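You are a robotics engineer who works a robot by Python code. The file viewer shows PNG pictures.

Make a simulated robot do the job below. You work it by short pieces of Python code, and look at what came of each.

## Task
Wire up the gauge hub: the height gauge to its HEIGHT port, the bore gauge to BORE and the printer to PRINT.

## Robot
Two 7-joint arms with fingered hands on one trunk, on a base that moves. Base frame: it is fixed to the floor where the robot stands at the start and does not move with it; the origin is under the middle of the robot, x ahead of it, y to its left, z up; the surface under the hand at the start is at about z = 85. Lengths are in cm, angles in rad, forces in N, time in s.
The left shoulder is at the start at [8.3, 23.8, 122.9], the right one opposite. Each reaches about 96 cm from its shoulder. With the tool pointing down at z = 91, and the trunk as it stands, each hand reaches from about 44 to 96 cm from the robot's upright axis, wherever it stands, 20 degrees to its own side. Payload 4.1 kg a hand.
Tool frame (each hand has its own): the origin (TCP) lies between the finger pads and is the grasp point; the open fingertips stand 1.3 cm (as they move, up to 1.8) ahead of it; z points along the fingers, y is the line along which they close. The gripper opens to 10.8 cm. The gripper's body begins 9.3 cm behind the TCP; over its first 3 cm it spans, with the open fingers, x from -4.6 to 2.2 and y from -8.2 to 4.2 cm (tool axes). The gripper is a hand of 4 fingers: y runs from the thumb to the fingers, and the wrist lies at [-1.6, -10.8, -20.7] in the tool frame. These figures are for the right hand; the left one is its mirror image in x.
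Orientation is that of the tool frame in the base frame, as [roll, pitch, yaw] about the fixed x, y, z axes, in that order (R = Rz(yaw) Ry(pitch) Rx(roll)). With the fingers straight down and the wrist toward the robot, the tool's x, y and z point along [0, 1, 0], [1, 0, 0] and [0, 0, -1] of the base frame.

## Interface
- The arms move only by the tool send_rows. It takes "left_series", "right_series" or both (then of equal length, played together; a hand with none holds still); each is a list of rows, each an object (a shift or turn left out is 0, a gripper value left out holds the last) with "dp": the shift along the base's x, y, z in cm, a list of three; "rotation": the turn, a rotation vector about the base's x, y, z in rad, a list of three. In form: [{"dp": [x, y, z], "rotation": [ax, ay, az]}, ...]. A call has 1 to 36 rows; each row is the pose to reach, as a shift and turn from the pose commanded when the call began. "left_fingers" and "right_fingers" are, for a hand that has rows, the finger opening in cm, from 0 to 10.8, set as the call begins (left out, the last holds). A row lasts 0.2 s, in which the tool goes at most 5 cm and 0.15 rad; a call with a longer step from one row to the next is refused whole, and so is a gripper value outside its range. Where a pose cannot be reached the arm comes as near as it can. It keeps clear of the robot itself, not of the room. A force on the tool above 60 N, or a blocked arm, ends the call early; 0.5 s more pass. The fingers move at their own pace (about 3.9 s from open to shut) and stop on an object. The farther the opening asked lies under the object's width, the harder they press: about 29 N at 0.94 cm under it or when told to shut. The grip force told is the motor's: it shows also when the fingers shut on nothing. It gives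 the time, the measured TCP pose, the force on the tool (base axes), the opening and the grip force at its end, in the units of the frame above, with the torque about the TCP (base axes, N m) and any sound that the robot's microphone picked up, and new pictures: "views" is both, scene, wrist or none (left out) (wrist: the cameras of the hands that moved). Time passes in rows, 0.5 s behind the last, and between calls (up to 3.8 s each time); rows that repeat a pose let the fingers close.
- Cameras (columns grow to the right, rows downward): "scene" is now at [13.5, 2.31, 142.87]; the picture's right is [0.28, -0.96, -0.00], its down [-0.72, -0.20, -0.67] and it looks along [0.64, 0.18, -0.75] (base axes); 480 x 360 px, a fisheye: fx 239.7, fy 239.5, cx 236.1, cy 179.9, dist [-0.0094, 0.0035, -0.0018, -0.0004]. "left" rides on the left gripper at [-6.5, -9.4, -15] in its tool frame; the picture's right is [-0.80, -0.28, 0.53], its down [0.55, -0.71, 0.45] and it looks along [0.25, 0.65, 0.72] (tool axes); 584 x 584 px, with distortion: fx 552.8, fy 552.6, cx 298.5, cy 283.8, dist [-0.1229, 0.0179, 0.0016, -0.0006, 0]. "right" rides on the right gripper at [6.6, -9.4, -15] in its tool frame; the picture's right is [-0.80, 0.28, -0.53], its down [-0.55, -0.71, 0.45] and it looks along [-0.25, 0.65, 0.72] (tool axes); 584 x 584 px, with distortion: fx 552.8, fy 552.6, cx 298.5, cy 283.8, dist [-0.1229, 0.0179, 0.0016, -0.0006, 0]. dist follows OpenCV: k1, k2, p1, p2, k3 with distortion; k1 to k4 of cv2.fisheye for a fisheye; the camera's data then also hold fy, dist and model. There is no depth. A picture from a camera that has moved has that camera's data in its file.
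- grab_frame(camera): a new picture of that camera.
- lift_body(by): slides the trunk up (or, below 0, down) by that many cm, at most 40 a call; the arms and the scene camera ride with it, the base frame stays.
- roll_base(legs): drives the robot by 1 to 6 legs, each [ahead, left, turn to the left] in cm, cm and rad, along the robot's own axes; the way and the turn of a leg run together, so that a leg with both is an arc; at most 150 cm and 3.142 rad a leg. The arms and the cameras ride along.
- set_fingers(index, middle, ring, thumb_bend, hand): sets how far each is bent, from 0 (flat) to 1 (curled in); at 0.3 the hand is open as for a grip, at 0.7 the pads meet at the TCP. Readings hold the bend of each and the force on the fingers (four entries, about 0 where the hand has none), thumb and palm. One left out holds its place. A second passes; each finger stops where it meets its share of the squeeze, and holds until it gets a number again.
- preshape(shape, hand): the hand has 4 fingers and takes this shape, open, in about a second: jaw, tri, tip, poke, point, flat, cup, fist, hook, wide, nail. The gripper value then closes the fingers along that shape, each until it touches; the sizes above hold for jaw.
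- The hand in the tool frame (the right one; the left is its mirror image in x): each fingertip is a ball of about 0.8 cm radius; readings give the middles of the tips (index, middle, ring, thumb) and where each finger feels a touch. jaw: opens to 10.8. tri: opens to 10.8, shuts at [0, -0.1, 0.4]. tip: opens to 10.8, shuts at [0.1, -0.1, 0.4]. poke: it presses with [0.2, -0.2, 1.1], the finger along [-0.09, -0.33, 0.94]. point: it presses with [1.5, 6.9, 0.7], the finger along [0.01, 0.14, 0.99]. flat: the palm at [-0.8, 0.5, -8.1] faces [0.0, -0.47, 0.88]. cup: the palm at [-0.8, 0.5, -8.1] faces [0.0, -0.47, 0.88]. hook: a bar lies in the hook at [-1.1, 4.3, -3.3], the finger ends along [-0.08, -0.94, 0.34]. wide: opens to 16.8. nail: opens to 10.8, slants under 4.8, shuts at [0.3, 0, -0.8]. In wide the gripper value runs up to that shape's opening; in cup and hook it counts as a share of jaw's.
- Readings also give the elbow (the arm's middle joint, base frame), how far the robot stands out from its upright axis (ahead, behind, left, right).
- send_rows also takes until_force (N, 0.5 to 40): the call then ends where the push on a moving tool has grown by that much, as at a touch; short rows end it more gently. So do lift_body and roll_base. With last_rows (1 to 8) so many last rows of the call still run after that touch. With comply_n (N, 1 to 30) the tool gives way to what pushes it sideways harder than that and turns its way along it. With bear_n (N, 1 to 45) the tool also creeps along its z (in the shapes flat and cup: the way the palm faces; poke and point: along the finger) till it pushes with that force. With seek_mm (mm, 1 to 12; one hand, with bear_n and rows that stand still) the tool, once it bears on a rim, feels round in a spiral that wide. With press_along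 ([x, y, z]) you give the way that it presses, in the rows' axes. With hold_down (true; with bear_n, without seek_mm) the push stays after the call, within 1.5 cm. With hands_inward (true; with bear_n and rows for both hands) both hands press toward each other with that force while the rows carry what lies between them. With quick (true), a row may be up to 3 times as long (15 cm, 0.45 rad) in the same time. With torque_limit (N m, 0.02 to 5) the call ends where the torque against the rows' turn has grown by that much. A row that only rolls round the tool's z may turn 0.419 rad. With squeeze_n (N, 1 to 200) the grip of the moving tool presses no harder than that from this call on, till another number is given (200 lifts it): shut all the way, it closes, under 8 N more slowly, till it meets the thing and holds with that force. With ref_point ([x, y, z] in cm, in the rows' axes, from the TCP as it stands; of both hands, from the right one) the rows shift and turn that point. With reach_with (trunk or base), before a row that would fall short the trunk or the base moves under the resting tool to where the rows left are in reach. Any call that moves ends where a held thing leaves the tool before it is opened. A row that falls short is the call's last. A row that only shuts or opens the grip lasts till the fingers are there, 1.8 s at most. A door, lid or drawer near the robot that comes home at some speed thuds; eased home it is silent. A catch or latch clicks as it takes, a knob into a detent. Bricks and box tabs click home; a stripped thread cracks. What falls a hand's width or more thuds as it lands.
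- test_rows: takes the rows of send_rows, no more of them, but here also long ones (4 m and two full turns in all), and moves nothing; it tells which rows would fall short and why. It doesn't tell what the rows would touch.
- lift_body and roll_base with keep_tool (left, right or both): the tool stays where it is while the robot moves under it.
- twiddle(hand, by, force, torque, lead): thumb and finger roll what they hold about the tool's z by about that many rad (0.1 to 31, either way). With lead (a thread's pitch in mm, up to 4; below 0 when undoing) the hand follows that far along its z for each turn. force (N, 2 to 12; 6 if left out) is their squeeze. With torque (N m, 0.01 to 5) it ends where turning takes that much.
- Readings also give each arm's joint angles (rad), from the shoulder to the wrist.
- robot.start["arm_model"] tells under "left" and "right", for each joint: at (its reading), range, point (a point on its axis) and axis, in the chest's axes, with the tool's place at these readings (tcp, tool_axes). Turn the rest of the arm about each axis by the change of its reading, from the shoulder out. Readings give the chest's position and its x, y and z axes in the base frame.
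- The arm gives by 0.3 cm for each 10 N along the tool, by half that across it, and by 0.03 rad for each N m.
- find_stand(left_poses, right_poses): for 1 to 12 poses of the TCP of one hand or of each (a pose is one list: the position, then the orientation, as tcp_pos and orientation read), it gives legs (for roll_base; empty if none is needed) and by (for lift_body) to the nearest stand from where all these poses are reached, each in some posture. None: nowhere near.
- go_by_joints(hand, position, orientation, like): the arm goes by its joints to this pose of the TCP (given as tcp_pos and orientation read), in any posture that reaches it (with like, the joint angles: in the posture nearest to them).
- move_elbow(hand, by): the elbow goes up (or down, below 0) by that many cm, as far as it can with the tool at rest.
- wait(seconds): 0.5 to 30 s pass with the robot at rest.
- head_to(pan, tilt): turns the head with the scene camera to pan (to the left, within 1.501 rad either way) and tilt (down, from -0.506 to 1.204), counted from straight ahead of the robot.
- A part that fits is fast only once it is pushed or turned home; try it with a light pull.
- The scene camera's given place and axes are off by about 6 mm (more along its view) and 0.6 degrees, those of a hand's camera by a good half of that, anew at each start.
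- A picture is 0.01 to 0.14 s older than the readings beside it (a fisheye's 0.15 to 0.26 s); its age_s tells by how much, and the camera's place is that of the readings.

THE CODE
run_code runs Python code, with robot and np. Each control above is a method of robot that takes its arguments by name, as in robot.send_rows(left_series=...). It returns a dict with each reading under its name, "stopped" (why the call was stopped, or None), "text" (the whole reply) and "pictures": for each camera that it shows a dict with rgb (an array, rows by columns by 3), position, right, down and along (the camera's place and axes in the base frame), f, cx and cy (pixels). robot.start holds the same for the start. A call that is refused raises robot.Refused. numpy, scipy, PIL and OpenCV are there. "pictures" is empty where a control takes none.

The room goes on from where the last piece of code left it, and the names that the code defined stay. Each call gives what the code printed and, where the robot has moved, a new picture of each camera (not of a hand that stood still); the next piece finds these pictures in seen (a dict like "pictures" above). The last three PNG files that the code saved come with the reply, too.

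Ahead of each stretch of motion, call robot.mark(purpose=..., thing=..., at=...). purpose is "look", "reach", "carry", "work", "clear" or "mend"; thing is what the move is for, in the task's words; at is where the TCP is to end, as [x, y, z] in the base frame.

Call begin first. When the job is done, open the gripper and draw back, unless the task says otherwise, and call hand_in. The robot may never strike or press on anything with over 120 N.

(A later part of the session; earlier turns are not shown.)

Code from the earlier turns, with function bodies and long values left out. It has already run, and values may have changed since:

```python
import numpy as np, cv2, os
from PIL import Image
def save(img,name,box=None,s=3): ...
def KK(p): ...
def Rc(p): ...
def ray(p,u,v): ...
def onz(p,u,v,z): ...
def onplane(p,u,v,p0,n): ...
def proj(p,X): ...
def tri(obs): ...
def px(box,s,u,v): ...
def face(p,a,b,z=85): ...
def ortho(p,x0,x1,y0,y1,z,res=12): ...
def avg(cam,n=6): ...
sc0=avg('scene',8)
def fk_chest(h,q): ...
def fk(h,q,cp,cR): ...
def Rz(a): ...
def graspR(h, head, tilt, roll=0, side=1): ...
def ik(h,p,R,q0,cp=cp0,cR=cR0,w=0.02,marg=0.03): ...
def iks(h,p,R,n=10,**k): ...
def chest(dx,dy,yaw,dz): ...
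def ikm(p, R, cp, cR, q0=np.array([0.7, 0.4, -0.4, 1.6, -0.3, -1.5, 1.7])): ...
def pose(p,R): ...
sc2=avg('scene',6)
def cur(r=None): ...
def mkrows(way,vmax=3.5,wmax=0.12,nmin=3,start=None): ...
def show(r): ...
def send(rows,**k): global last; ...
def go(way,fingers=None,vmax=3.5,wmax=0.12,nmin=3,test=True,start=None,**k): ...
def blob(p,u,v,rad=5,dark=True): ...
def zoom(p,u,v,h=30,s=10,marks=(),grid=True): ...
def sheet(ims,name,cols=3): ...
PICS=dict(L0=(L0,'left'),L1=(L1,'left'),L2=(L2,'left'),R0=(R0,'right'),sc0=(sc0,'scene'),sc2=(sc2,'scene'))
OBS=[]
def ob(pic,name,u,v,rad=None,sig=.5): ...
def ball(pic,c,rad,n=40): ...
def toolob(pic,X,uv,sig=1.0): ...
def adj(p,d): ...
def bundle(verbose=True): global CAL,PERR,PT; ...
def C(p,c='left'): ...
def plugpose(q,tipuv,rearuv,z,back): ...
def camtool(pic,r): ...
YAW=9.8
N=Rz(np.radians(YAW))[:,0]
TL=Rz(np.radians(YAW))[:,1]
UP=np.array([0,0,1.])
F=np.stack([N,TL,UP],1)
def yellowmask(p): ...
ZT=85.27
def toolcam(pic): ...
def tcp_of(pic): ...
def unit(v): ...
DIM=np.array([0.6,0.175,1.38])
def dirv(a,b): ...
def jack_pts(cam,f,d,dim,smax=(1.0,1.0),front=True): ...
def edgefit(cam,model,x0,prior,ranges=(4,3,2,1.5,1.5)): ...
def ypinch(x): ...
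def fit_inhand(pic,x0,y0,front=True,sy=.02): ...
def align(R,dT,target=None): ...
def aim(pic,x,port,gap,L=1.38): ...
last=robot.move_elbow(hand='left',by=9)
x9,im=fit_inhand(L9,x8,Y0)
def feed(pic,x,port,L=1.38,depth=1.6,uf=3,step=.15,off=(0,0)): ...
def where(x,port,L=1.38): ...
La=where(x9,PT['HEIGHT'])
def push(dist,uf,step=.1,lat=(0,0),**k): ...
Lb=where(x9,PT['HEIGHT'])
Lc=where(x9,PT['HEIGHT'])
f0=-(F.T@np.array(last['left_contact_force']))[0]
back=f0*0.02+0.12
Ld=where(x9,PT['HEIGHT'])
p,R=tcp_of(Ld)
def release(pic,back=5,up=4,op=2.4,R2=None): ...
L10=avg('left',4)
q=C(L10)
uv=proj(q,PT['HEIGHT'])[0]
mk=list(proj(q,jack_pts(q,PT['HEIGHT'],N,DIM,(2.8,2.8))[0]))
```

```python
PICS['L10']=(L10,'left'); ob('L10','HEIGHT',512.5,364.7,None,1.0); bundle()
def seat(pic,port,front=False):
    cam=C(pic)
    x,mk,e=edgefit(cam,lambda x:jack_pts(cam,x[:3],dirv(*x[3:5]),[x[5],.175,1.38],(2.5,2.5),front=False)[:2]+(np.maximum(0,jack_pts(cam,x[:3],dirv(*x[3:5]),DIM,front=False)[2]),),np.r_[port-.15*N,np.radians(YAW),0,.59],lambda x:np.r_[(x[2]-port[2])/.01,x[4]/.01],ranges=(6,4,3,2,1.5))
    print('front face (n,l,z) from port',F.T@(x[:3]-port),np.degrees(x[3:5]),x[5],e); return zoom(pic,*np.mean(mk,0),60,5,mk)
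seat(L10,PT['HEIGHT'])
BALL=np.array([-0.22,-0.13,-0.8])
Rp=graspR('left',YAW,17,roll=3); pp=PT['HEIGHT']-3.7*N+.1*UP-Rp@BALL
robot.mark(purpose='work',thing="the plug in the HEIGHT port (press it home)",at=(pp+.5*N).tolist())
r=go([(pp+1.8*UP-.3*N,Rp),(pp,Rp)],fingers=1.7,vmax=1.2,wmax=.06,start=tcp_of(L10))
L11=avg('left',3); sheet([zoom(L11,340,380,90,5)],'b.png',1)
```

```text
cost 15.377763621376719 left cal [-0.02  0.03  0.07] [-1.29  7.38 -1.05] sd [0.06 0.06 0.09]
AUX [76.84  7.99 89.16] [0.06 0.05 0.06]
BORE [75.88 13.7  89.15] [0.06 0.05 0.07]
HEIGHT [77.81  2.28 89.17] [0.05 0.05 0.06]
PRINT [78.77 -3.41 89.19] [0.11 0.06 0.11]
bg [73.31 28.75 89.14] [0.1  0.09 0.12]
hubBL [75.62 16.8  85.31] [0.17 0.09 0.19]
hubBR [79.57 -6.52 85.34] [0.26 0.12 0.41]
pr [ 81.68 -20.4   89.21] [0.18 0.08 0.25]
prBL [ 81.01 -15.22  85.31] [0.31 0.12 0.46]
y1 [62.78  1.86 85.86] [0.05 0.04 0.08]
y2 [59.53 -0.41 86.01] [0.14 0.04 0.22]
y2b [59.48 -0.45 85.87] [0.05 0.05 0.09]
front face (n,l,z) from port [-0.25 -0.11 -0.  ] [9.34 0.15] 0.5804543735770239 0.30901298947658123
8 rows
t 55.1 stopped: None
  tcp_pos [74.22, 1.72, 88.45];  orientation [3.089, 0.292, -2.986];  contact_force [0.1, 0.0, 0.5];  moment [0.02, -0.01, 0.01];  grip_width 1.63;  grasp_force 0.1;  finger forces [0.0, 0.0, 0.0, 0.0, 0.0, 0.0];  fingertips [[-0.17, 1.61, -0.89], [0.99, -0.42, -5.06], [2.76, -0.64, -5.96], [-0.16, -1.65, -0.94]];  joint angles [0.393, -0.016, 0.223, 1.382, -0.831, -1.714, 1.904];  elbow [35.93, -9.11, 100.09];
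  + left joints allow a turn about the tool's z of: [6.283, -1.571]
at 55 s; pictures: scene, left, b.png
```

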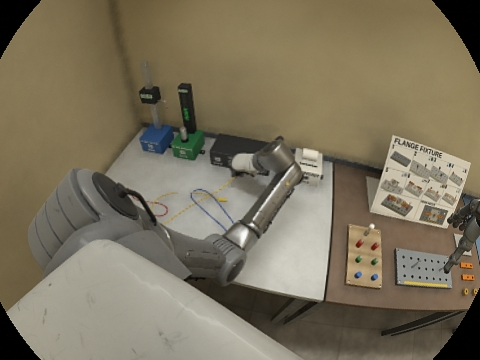

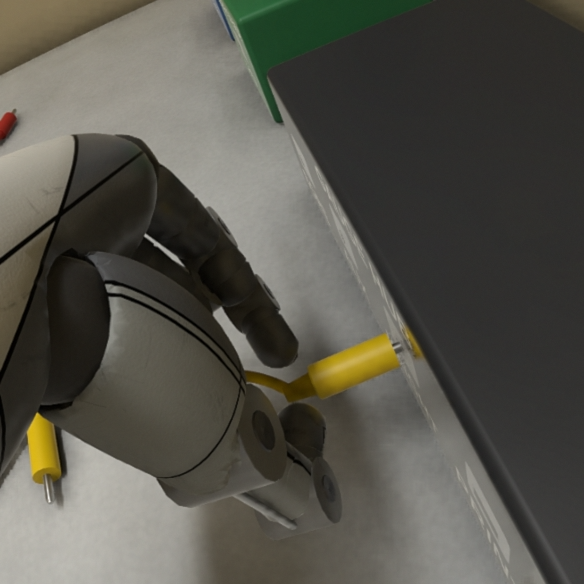

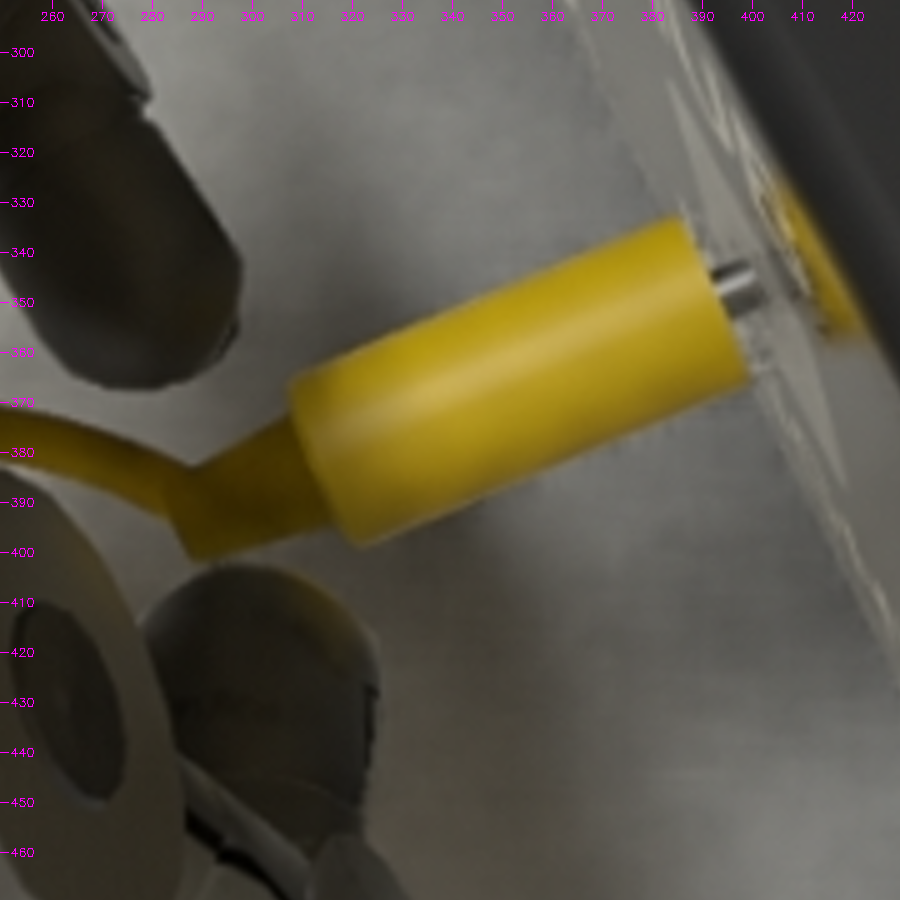

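```python
rows=[dict(dp=(-.1*UP*s).tolist()) for s in (.5,1,1)]+[dict(dp=(-.1*UP+N*.1*i).tolist()) for i in range(1,12)]
r=send(rows,left_fingers=0.2,squeeze_n=25,until_force=20)
L12=avg('left',3); sheet([zoom(L11,350,370,80,4),zoom(L12,350,370,80,4)],'b.png',2); seat(L11,PT['HEIGHT']); _=seat(L12,PT['HEIGHT'])
```

```text
t 58.8 stopped: None
  tcp_pos [74.75, 1.79, 88.56];  orientation [3.088, 0.289, -2.986];  contact_force [-15.7, -3.4, 0.6];  moment [0.03, -0.09, -0.04];  grip_width 0.0;  grasp_force 11.7;  finger forces [11.5, 0.1, 0.1, 0.0, 12.6, 0.0];  fingertips [[-0.3, 0.75, -0.78], [0.88, -0.33, -5.65], [2.7, -0.71, -6.46], [-0.24, -0.88, -0.77]];  joint angles [0.412, -0.005, 0.229, 1.346, -0.824, -1.705, 1.911];  elbow [37.11, -9.07, 100.82];
  + left_touch: [[-0.56, 0.41, -0.52], -, -, [-0.44, -0.45, -0.28]]
  + left joints allow a turn about the tool's z of: [6.283, -1.571]
  + heard: snap
front face (n,l,z) from port [-0.17 -0.14  0.  ] [9.03 0.18] 0.5862466941287858 0.2790112247461572
front face (n,l,z) from port [ 0.11 -0.04 -0.  ] [9.5  0.23] 0.592432751573995 0.35913743995437747
at 59 s; pictures: scene, left, b.png
```

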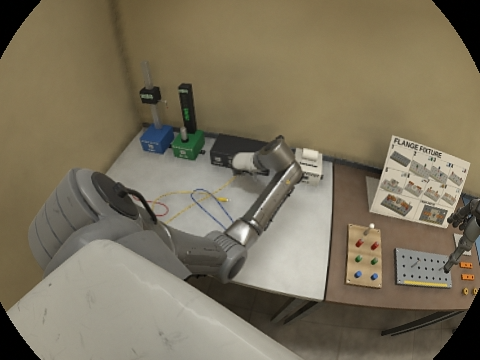

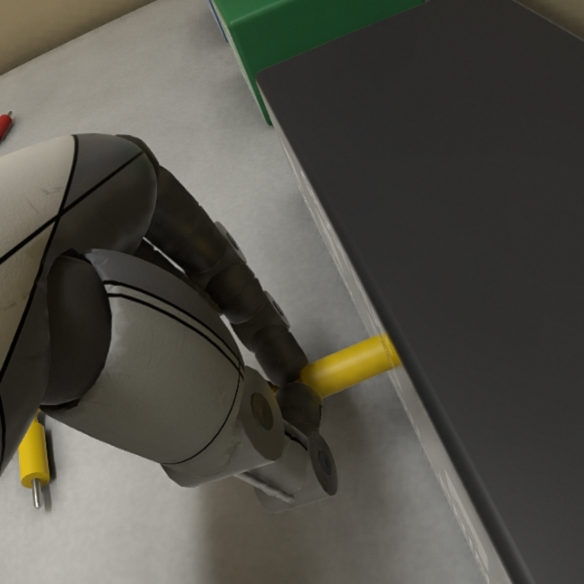

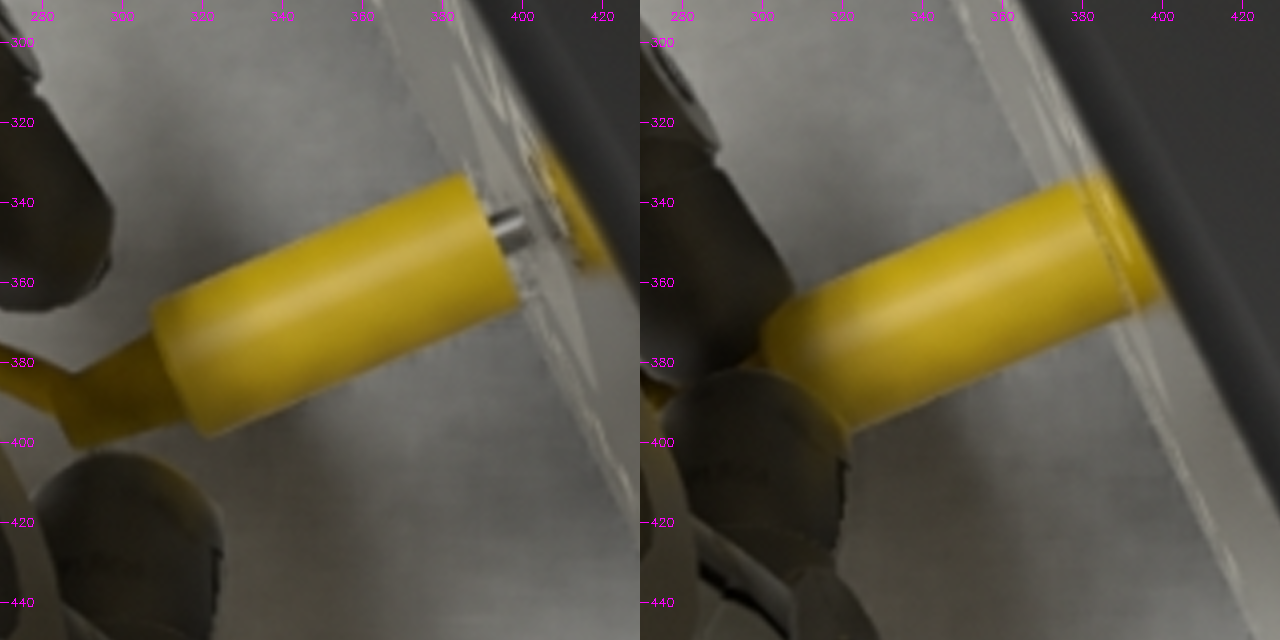

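```python
q=C(L12); c,hd=plugpose(q,(39.5,507),(31,430),ZT+.6,3.15)
r=send([dict(dp=(-N*.75*s).tolist()) for s in (.4,.8,1,1,1)]); print('pull',F.T@np.array(last['left_mean force']))
Ld=avg('left',2); _=seat(Ld,PT['HEIGHT'])
p,R=tcp_of(Ld)
Rg=graspR('left',hd,7,roll=3); pre=c+4.5*UP-Rg@BALL
robot.mark(purpose='clear',thing="the plug in the HEIGHT port",at=(p+2*UP).tolist())
send([dict(dp=[0,0,0])]*2,left_fingers=2.2)
robot.mark(purpose='reach',thing="the height gauge's cable (its other yellow plug)",at=(pre-4.3*UP).tolist())
r=go([(p+2.2*UP-.4*N,R),(pre,Rg)],vmax=2.5,wmax=.11,start=(p,R))
L13=avg('left',3); save(L13['rgb'],'a.png',None,2)
```

```text
tip [62.56  1.25 85.87] rear [61.3   5.1  85.87] len 4.051034018147031 head -71.88740478800264
t 60.3 stopped: None
  tcp_pos [74.74, 1.85, 88.46];  orientation [3.088, 0.291, -2.988];  contact_force [3.3, -1.6, 0.2];  moment [-0.02, 0.07, -0.03];  grip_width 0.0;  grasp_force 22.9;  finger forces [17.8, 0.0, 0.1, 0.0, 22.1, 0.0];  fingertips [[-0.3, 0.68, -0.76], [0.87, -0.25, -6.3], [2.68, -0.46, -6.91], [-0.24, -0.88, -0.77]];  joint angles [0.401, -0.01, 0.229, 1.367, -0.827, -1.707, 1.906];  elbow [36.18, -9.09, 100.65];
  + left_mean force: [1.5, -0.53, 0.0]
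  + left_touch: [[-0.34, 0.31, -0.43], -, -, [-0.45, -0.36, -0.25]]
  + right_mean force: [-0.36, -0.34, -0.16]
  + left joints allow a turn about the tool's z of: [6.283, -1.571]
pull [ 1.39 -0.78  0.  ]
front face (n,l,z) from port [-0.1  0.1  0. ] [ 9.59 -0.07] 0.5913345747802689 0.23821358836229126
t 61.5 stopped: None
  tcp_pos [74.73, 1.84, 88.55];  orientation [3.088, 0.291, -2.988];  contact_force [-0.4, 0.6, -0.5];  moment [0.0, 0.02, 0.0];  grip_width 2.38;  grasp_force 0.1;  finger forces [0.1, 0.0, 0.0, 0.0, 0.1, 0.0];  fingertips [[-0.22, 1.86, -0.71], [0.97, -0.51, -5.09], [2.62, -0.7, -6.04], [0.02, -1.94, -0.92]];  joint angles [0.401, -0.01, 0.229, 1.368, -0.829, -1.707, 1.906];  elbow [36.18, -9.09, 100.65];
  + left_mean force: [1.22, -0.48, -0.04]
  + right_mean force: [0.05, 0.17, -0.25]
  + left joints allow a turn about the tool's z of: [6.283, -1.571]
22 rows
t 67.0 stopped: None
  tcp_pos [61.65, 4.38, 89.58];  orientation [3.092, 0.126, 1.882];  contact_force [-0.3, 0.0, 0.3];  moment [-0.01, 0.03, -0.03];  grip_width 2.37;  grasp_force 0.2;  finger forces [0.1, 0.0, 0.0, 0.1, 0.0, 0.1];  fingertips [[-0.22, 1.86, -0.71], [0.97, -0.51, -5.09], [2.62, -0.7, -6.04], [0.02, -1.94, -0.92]];  joint angles [-0.25, 0.499, -0.103, 2.164, -0.002, -1.286, 0.956];  elbow [18.21, 16.3, 101.33];
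  + left joints allow a turn about the tool's z of: [1.396, -1.745]
at 67 s; pictures: scene, left, a.png
```

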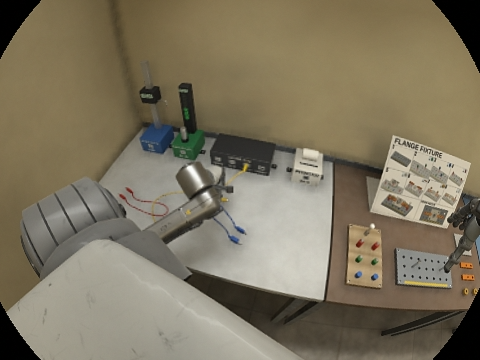

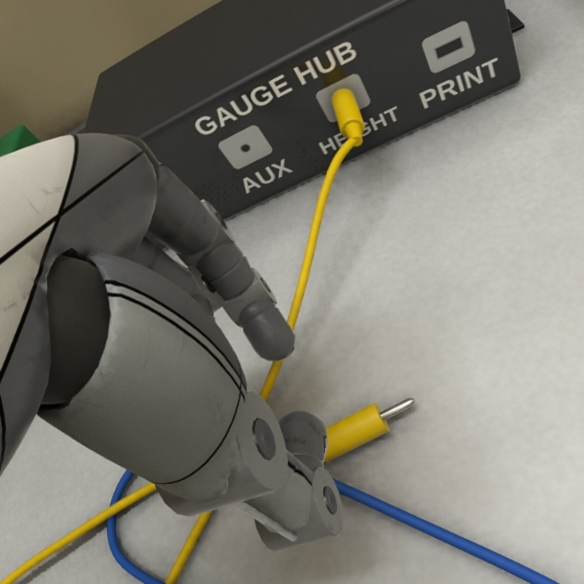

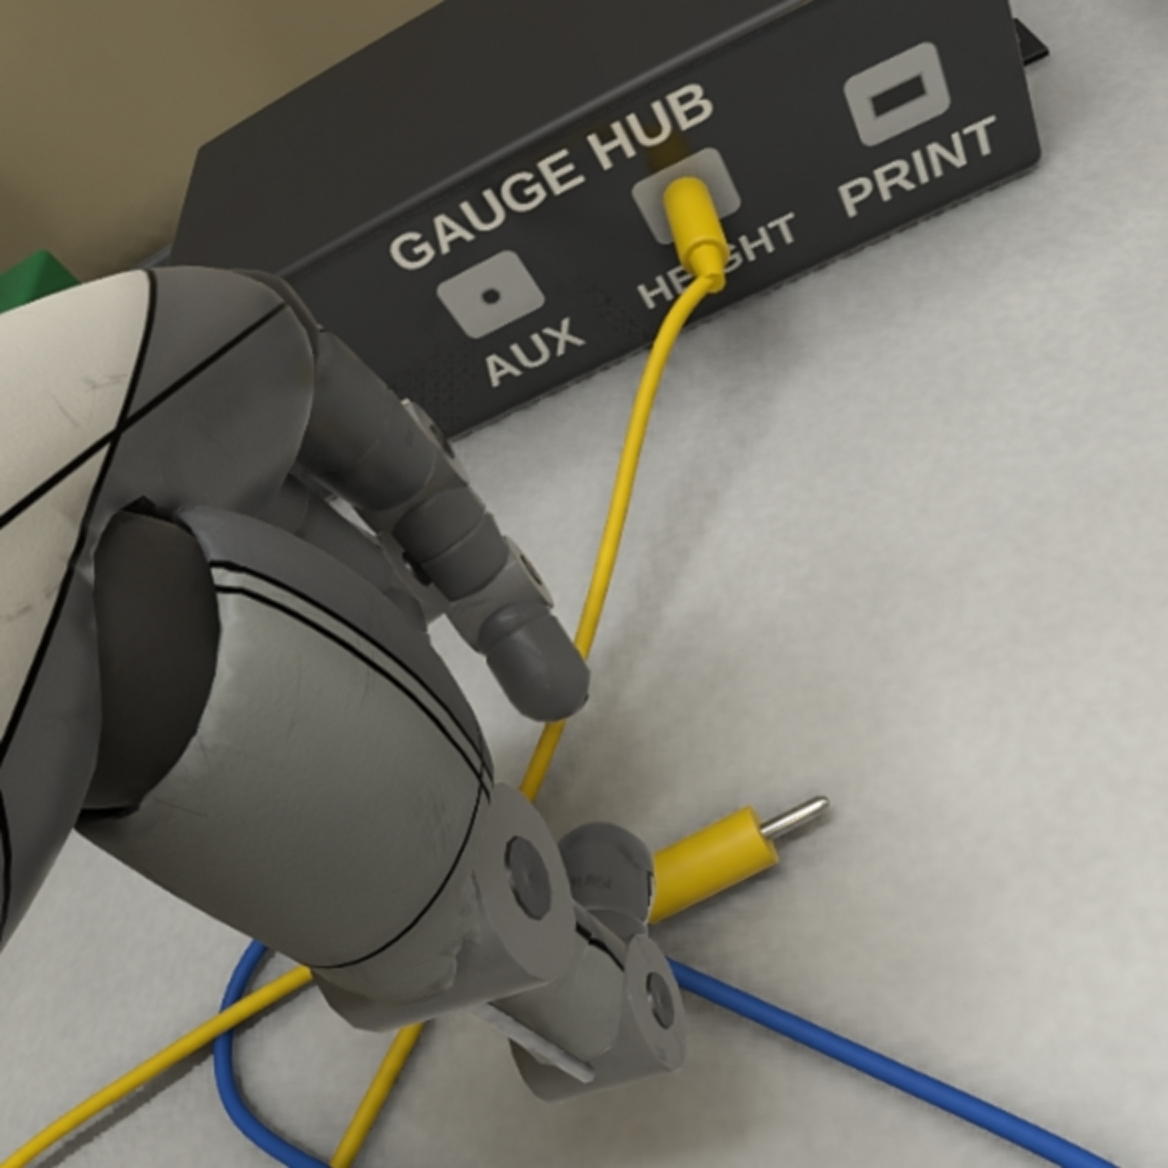

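```python
PICS['L13']=(L13,'left'); ob('L13','AUX',245,148,6); ob('L13','PRINT',448.5,47.5,17); bundle(False)
print(tcp_of(L12)[0],tcp_of(Ld)[0],tcp_of(L13)[0])
def fit_table(pic,tipuv,h0,sm=(1.5,1.5),front=True):
    cam=C(pic); d0=dirv(np.radians(h0),0); f0=onz(cam,*tipuv,ZT+.6)-1.36*d0
    x,mk,e=edgefit(cam,lambda x:jack_pts(cam,x[:3],dirv(*x[3:5]),[x[5],.175,x[6]],sm,front),np.r_[f0,np.radians(h0),0,.6,1.38],lambda x:np.r_[(x[2]-ZT-.6)/.005,x[4]/.02,(x[6]-1.38)/.05])
    print('front',x[:3],np.degrees(x[3:5]),np.round(x[5:],3).tolist(),e); return x,zoom(pic,*np.mean(mk,0),45,6,mk)
xt,im=fit_table(L13,(414,401),-72)
sheet([zoom(L12,360,360,45,6),zoom(Ld,360,360,45,6),im],'a.png',3)
Image.fromarray(np.hstack([ortho(C(L13),52,72,-2,22,85.6,30),ortho(C(Lb),52,72,-2,22,85.6,30)])).save('b.png')
```

```text
[74.76  1.93 88.46] [74.66  2.03 88.45] [61.55  4.22 89.51]
front [61.9   2.6  85.87] [-71.68  -0.31] [0.592, 1.386] 0.19288386378085112
at 67 s; pictures: a.png, b.png
```

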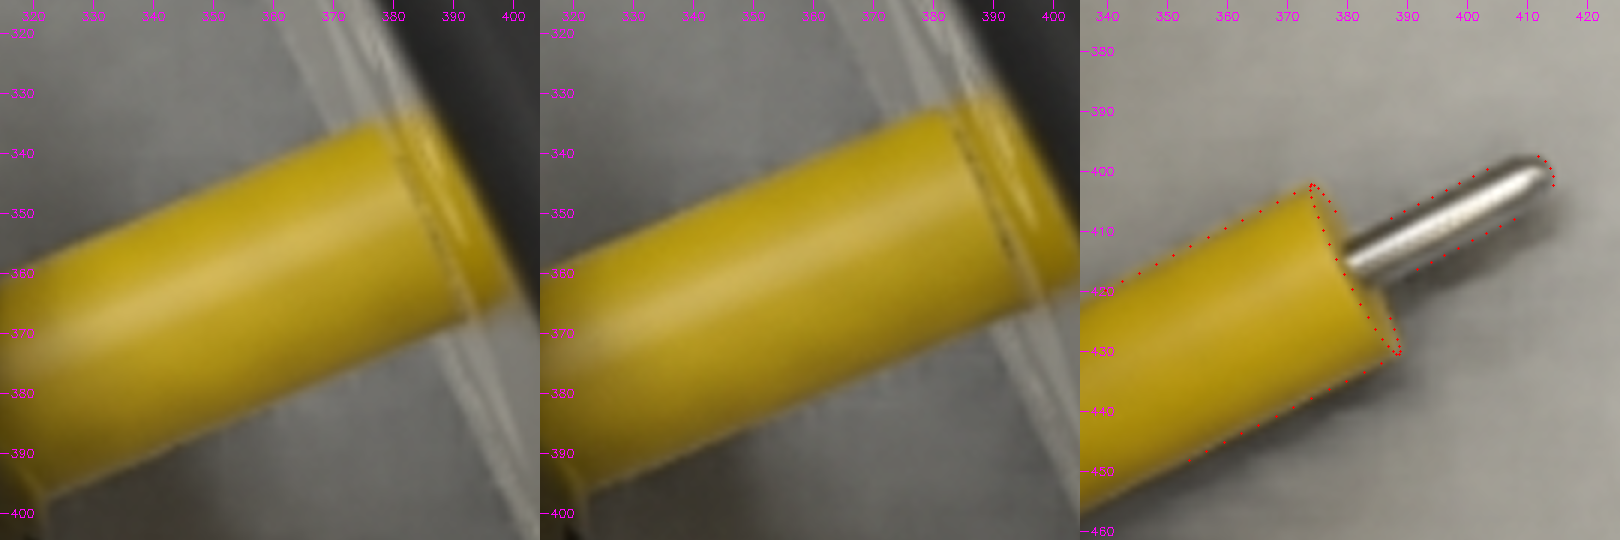

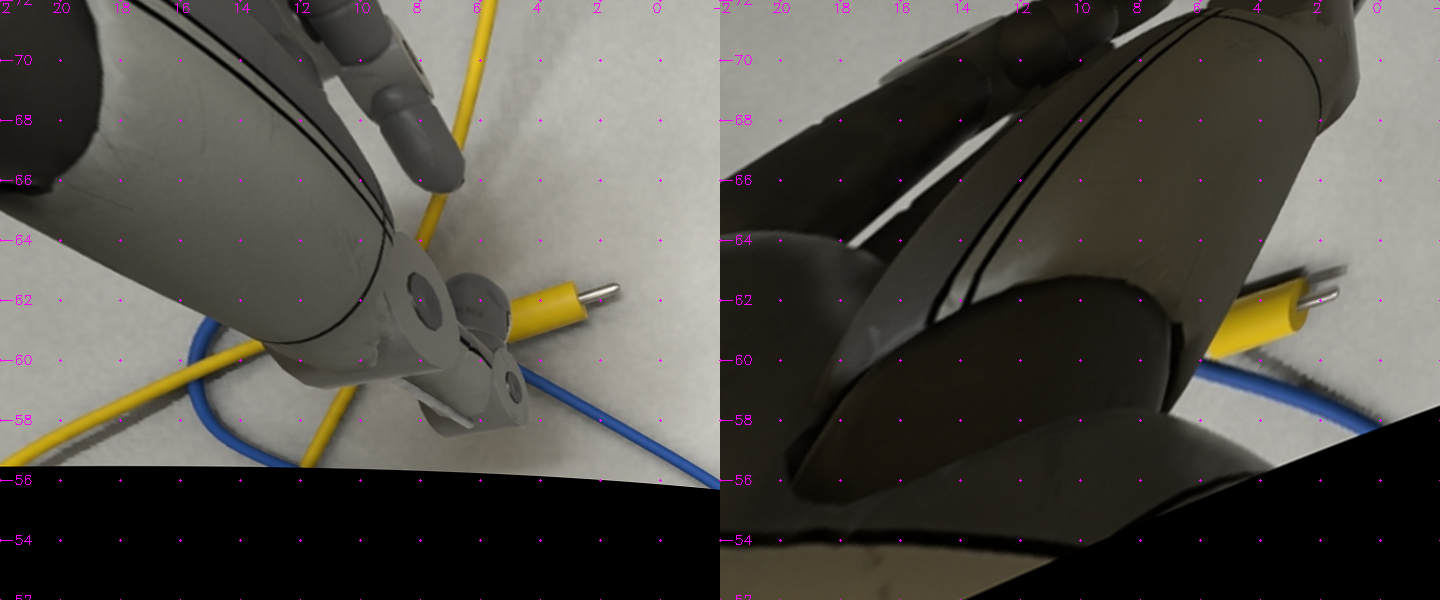

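```python
hd=np.degrees(xt[3]); d=dirv(xt[3],0); Rg=graspR('left',hd,1,roll=3.5)
def at_table(c,Rg,h): 
    g=c-Rg@BALL; g[2]=85.23+h; return g
g1=at_table(xt[:3]-0.3*d,Rg,.2)
r=go([(g1+1.8*UP,Rg),(g1,Rg)],fingers=1.9,vmax=1.2,wmax=.06,start=tcp_of(L13))
r=send([dict(dp=(-d*1.45*s).tolist()) for s in (0,.15,.4,.65,.85,1)],bear_n=2.5)
La=avg('left',2); Image.fromarray(zoom(La,330,420,130,4)).save('b.png')
```

```text
6 rows
t 68.7 stopped: None
  tcp_pos [61.97, 3.14, 85.55];  orientation [3.081, 0.017, 1.888];  contact_force [0.0, 0.4, -0.9];  moment [-0.03, 0.01, 0.01];  grip_width 1.96;  grasp_force 0.0;  finger forces [0.0, 0.0, 0.0, 0.0, 0.1, 0.0];  fingertips [[-0.17, 1.75, -0.78], [1.06, -0.4, -5.16], [2.72, -0.81, -5.98], [-0.11, -1.79, -0.9]];  joint angles [-0.211, 0.452, -0.194, 2.039, -0.157, -1.274, 0.967];  elbow [18.87, 14.4, 100.28];
  + left joints allow a turn about the tool's z of: [5.585, -3.491]
t 70.2 stopped: None
  tcp_pos [61.62, 4.45, 85.04];  orientation [3.081, 0.017, 1.888];  contact_force [-0.6, -1.1, 1.6];  moment [0.0, 0.01, 0.04];  grip_width 1.95;  grasp_force 0.0;  finger forces [0.0, 0.0, 0.1, 0.1, 1.7, 0.1];  fingertips [[-0.17, 1.75, -0.78], [1.06, -0.4, -5.16], [2.72, -0.81, -5.98], [-0.11, -1.79, -0.9]];  joint angles [-0.237, 0.466, -0.173, 2.037, -0.141, -1.243, 0.962];  elbow [18.28, 15.12, 100.6];
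  + left_touch: [-, -, -, [-0.55, -1.31, -0.01]]
  + left joints allow a turn about the tool's z of: [1.396, -3.491]
at 70 s; pictures: scene, left, b.png
```

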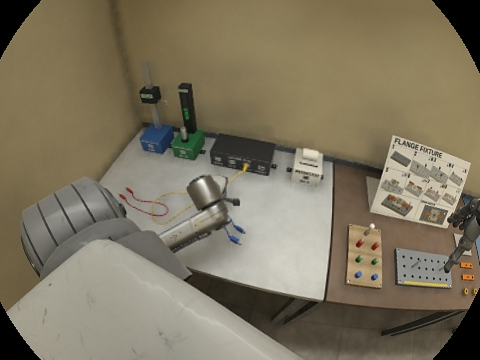

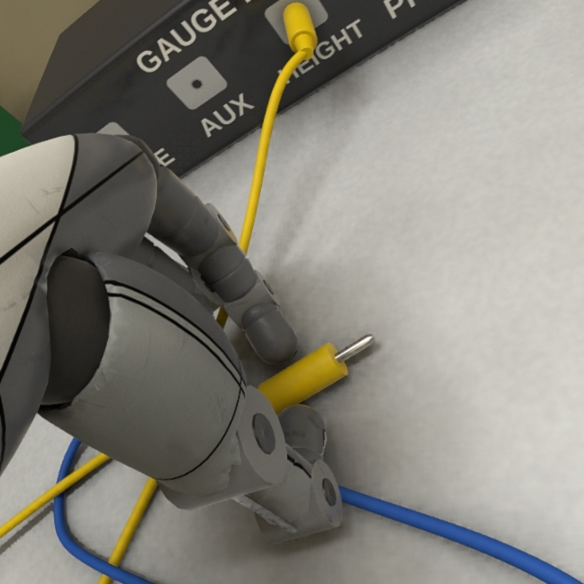

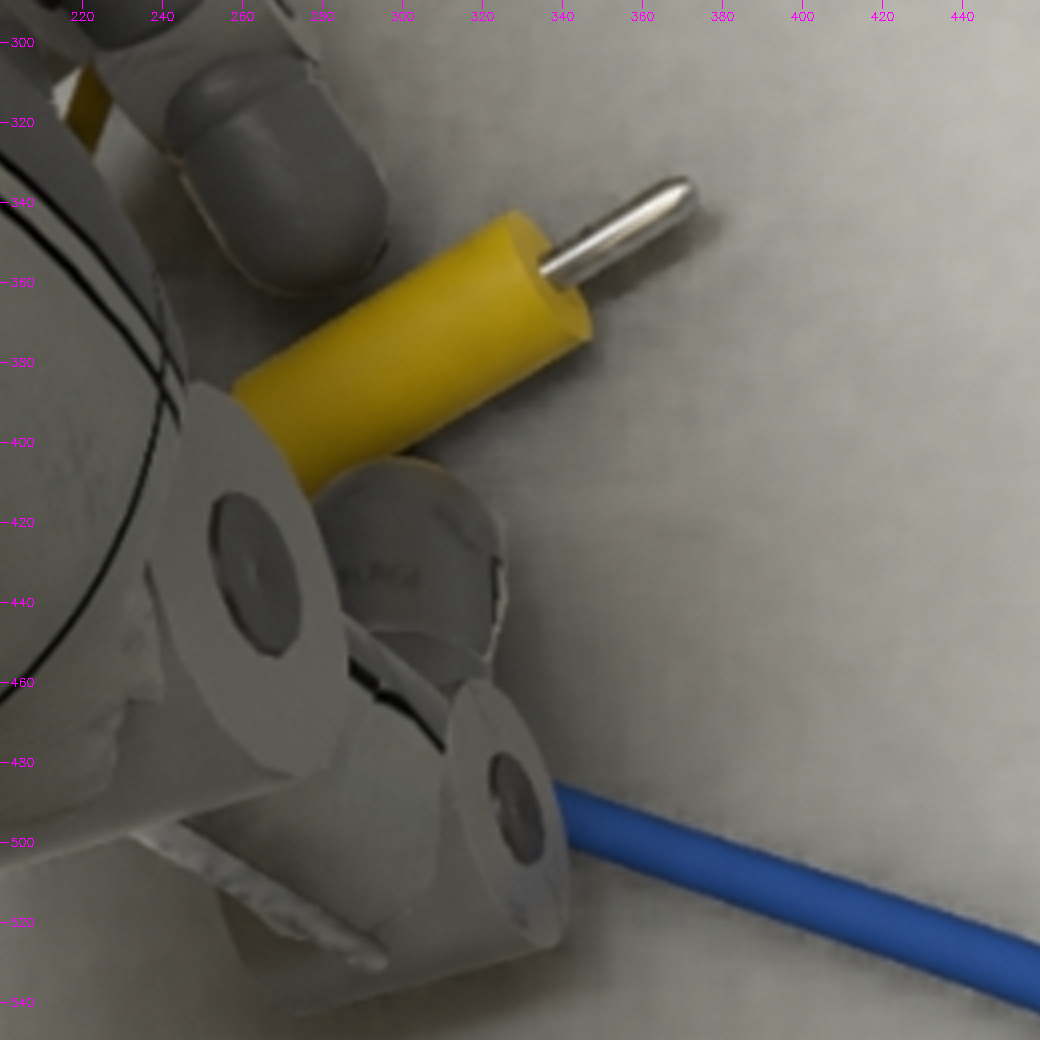

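```python
r=send([dict(dp=[0,0,0])]*7,left_fingers=0,squeeze_n=5,bear_n=3)
L14=avg('left',3)
sheet([zoom(sc2,165,110,55,5),zoom(sc0,180,92,55,5),zoom(L14,325,380,55,5)],'a.png',3)
```

```text
t 72.4 stopped: None
  tcp_pos [61.61, 4.47, 84.99];  orientation [3.081, 0.017, 1.888];  contact_force [0.1, 0.9, 2.7];  moment [-0.03, 0.03, 0.01];  grip_width 0.77;  grasp_force 5.1;  finger forces [6.2, 0.0, 0.0, 0.0, 5.2, 0.0];  fingertips [[-0.24, 1.09, -0.9], [0.89, -0.3, -6.24], [2.64, -0.59, -6.82], [-0.18, -1.22, -0.96]];  joint angles [-0.237, 0.464, -0.173, 2.035, -0.143, -1.243, 0.962];  elbow [18.28, 14.64, 100.35];
  + left_mean force: [0.04, 0.93, 3.12]
  + left_touch: [[-0.4, 0.58, -0.51], -, -, [-0.21, -0.61, -0.77]]
  + right_mean force: [-0.06, 0.01, 0.23]
  + left joints allow a turn about the tool's z of: [1.396, -3.491]
at 72 s; pictures: scene, left, a.png
```

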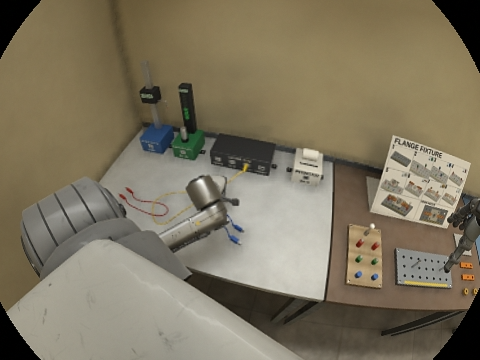

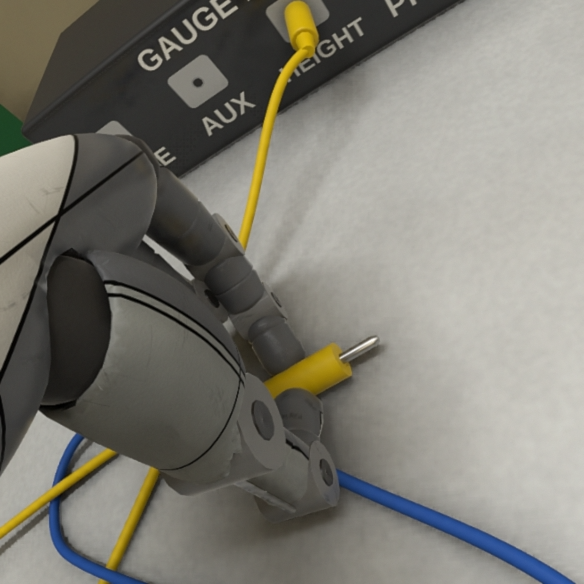

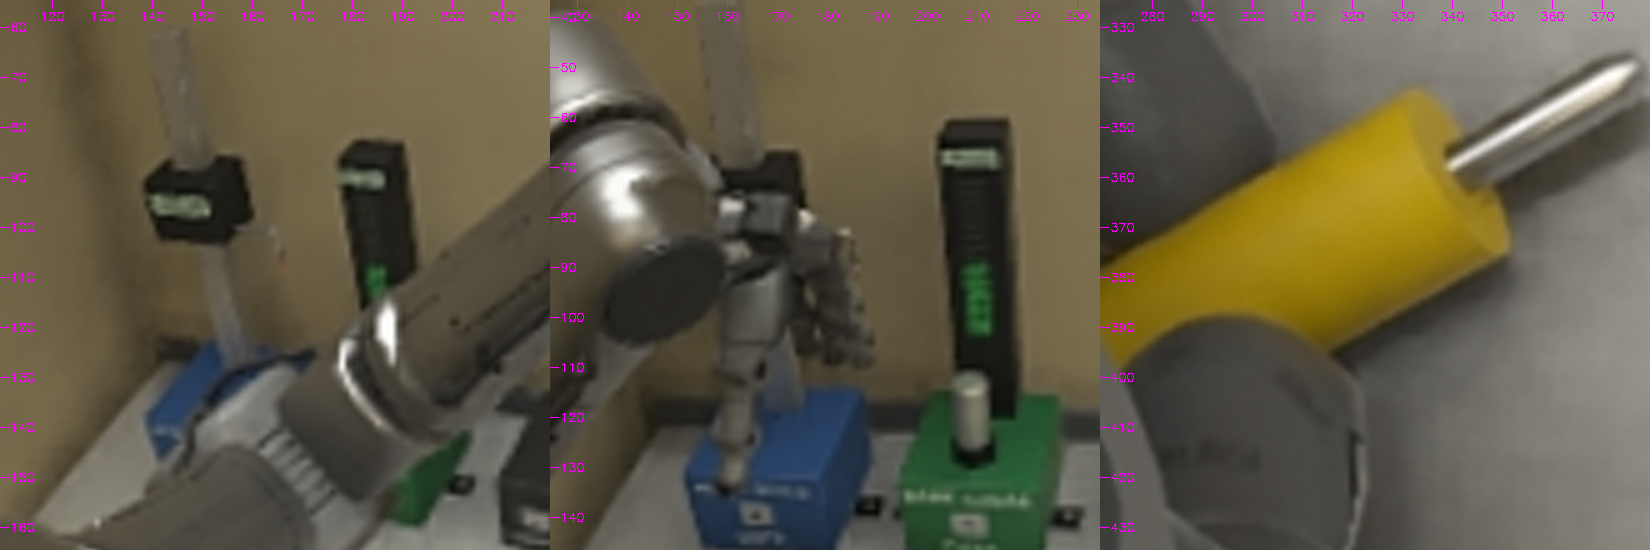

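```python
HG0=np.array([70.5,45.3,89.15])
def predict(p,R,X): return proj(toolcam(L14),(np.atleast_2d(X)-p)@R)
p,R=tcp_of(L14)
Rv=graspR('left',-40,7,roll=3.5); pv=np.array([60,39.5,91.5]); print(predict(pv,Rv,HG0))
way=[(p+[.2,0,2.0],R),(p+[1.5,3,6.5],R),(np.array([62.5,22,93]),graspR('left',-58,4,roll=3.5)),(pv,Rv)]
rows=mkrows(way,vmax=2.0,start=(p,R)); print(len(rows),robot.test_rows(left_series=rows)['text'][:60],[round(r_['dp'][2],1) for r_ in rows[:6]])
robot.mark(purpose='carry',thing="the cable's yellow plug to the height gauge",at=(HG0-2*N).tolist())
r=send(rows,left_fingers=0,squeeze_n=8)
L15=avg('left',4); sc4=avg('scene',6); save(L15['rgb'],'a.png',None,2)
```

```text
[[337.09 190.21]]
27 every row is in reach
left fingertips at the last pose, as n [0.4, 1.1, 2.1, 3.4, 5.1, 6.3]
t 78.3 stopped: None
  tcp_pos [60.11, 39.53, 91.49];  orientation [3.08, 0.113, 2.434];  contact_force [-0.5, -1.9, -0.9];  moment [0.0, 0.02, -0.01];  grip_width 0.55;  grasp_force 8.2;  finger forces [7.6, 0.0, 0.0, 0.0, 7.7, 0.0];  fingertips [[-0.29, 1.13, -0.69], [0.85, -0.2, -6.31], [2.65, -0.52, -7.04], [-0.19, -1.09, -0.92]];  joint angles [-0.356, 0.672, 0.473, 1.761, 0.284, -1.141, 0.946];  elbow [16.55, 23.09, 106.63];
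  + left_touch: [[-0.31, 0.57, -0.63], -, -, [-0.18, -0.58, -0.66]]
  + left joints allow a turn about the tool's z of: [0.873, -2.967]
at 78 s; pictures: scene, left, a.png
```

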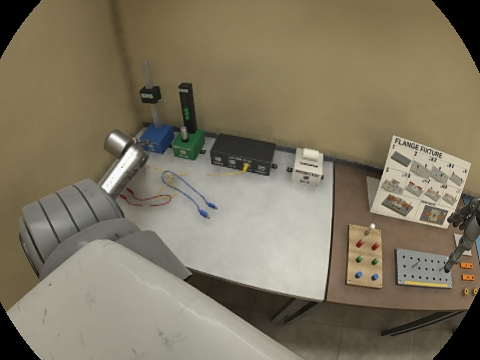

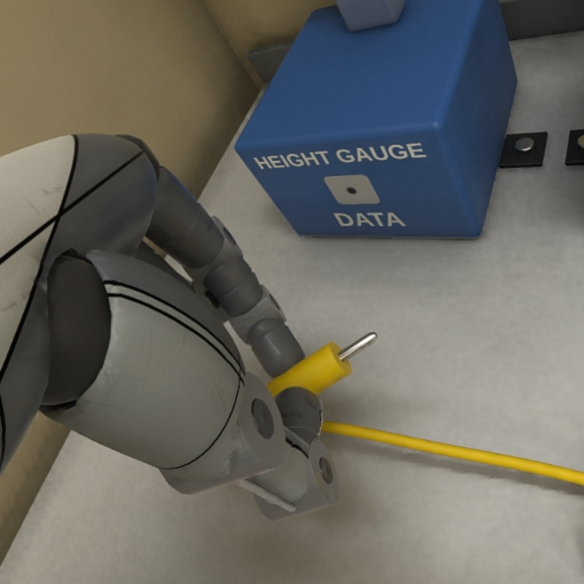

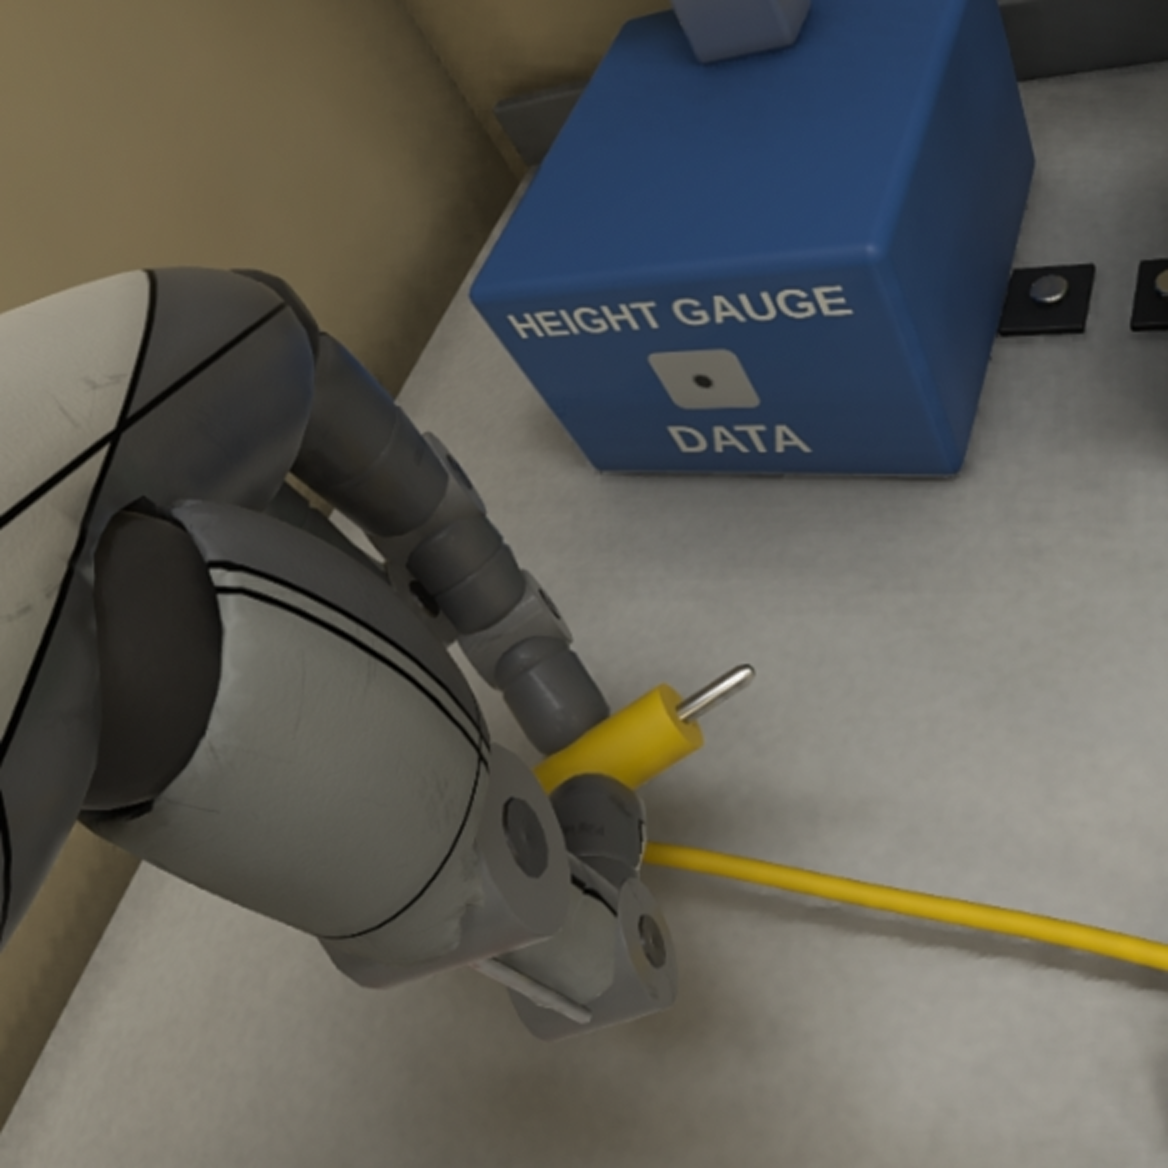

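```python
PICS['L15']=(L15,'left'); PICS['sc4']=(sc4,'scene')
ob('L15','hg',351.3,190.3,7); uv=OBS[-1][2:4]; q=C(L15)
print('by z',onz(q,*uv,89.15),'by plane',onplane(q,*uv,PT['bg'],N))
A,n=face(q,(299,236.5),(480,238),85.27); print(onplane(q,*uv,A,n),onplane(q,437,125,A,n))
print('column foot',onz(q,351,31,onplane(q,437,125,A,n)[2]),onz(q,397,22,onplane(q,437,125,A,n)[2]))
for nm,(u,v) in dict(BORE=(612,524),AUX=(696,531),HEIGHT=(779,538),PRINT=(860,546),pr=(1088,572),bg=(395,509),hg=(180,499)).items(): ob('sc0',nm,*px((130,40),5,u,v),None,.6)
bundle()
Image.fromarray(zoom(sc4,185,175,72,9)).save('a.png')
Image.fromarray(ortho(C(sc4,'scene'),35,85,-10,55,85.6,18)).save('b.png')
```

```text
by z [70.54 44.44 89.15] by plane [70.58 44.49 89.09]
face [69.74 49.59 85.27] [71.6  39.13 85.27] len 10.623904440399382 normal yaw deg 10.083841431911551
[70.64 44.55 89.02] [71.58 39.22 92.57]
column foot [78.53 47.22 92.57] [78.92 44.56 92.57]
cost 17.992862659081997 left cal [-0.02  0.03  0.08] [-1.37  7.18 -1.1 ] sd [0.05 0.06 0.08]
AUX [76.83  8.   89.15] [0.05 0.05 0.06]
BORE [75.87 13.71 89.15] [0.06 0.05 0.06]
HEIGHT [77.81  2.29 89.16] [0.05 0.05 0.06]
PRINT [78.79 -3.41 89.17] [0.11 0.05 0.1 ]
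bg [73.3  28.76 89.13] [0.1  0.08 0.12]
hg [71.01 44.99 88.55] [0.83 0.95 1.06]
hubBL [75.61 16.81 85.3 ] [0.17 0.09 0.19]
hubBR [79.59 -6.52 85.31] [0.26 0.12 0.41]
pr [ 81.7  -20.41  89.19] [0.17 0.08 0.23]
prBL [ 81.03 -15.22  85.28] [0.31 0.12 0.46]
y1 [62.78  1.86 85.85] [0.05 0.04 0.08]
y2 [59.53 -0.41 86.01] [0.14 0.04 0.22]
y2b [59.48 -0.45 85.87] [0.05 0.04 0.09]
at 78 s; pictures: a.png, b.png
```

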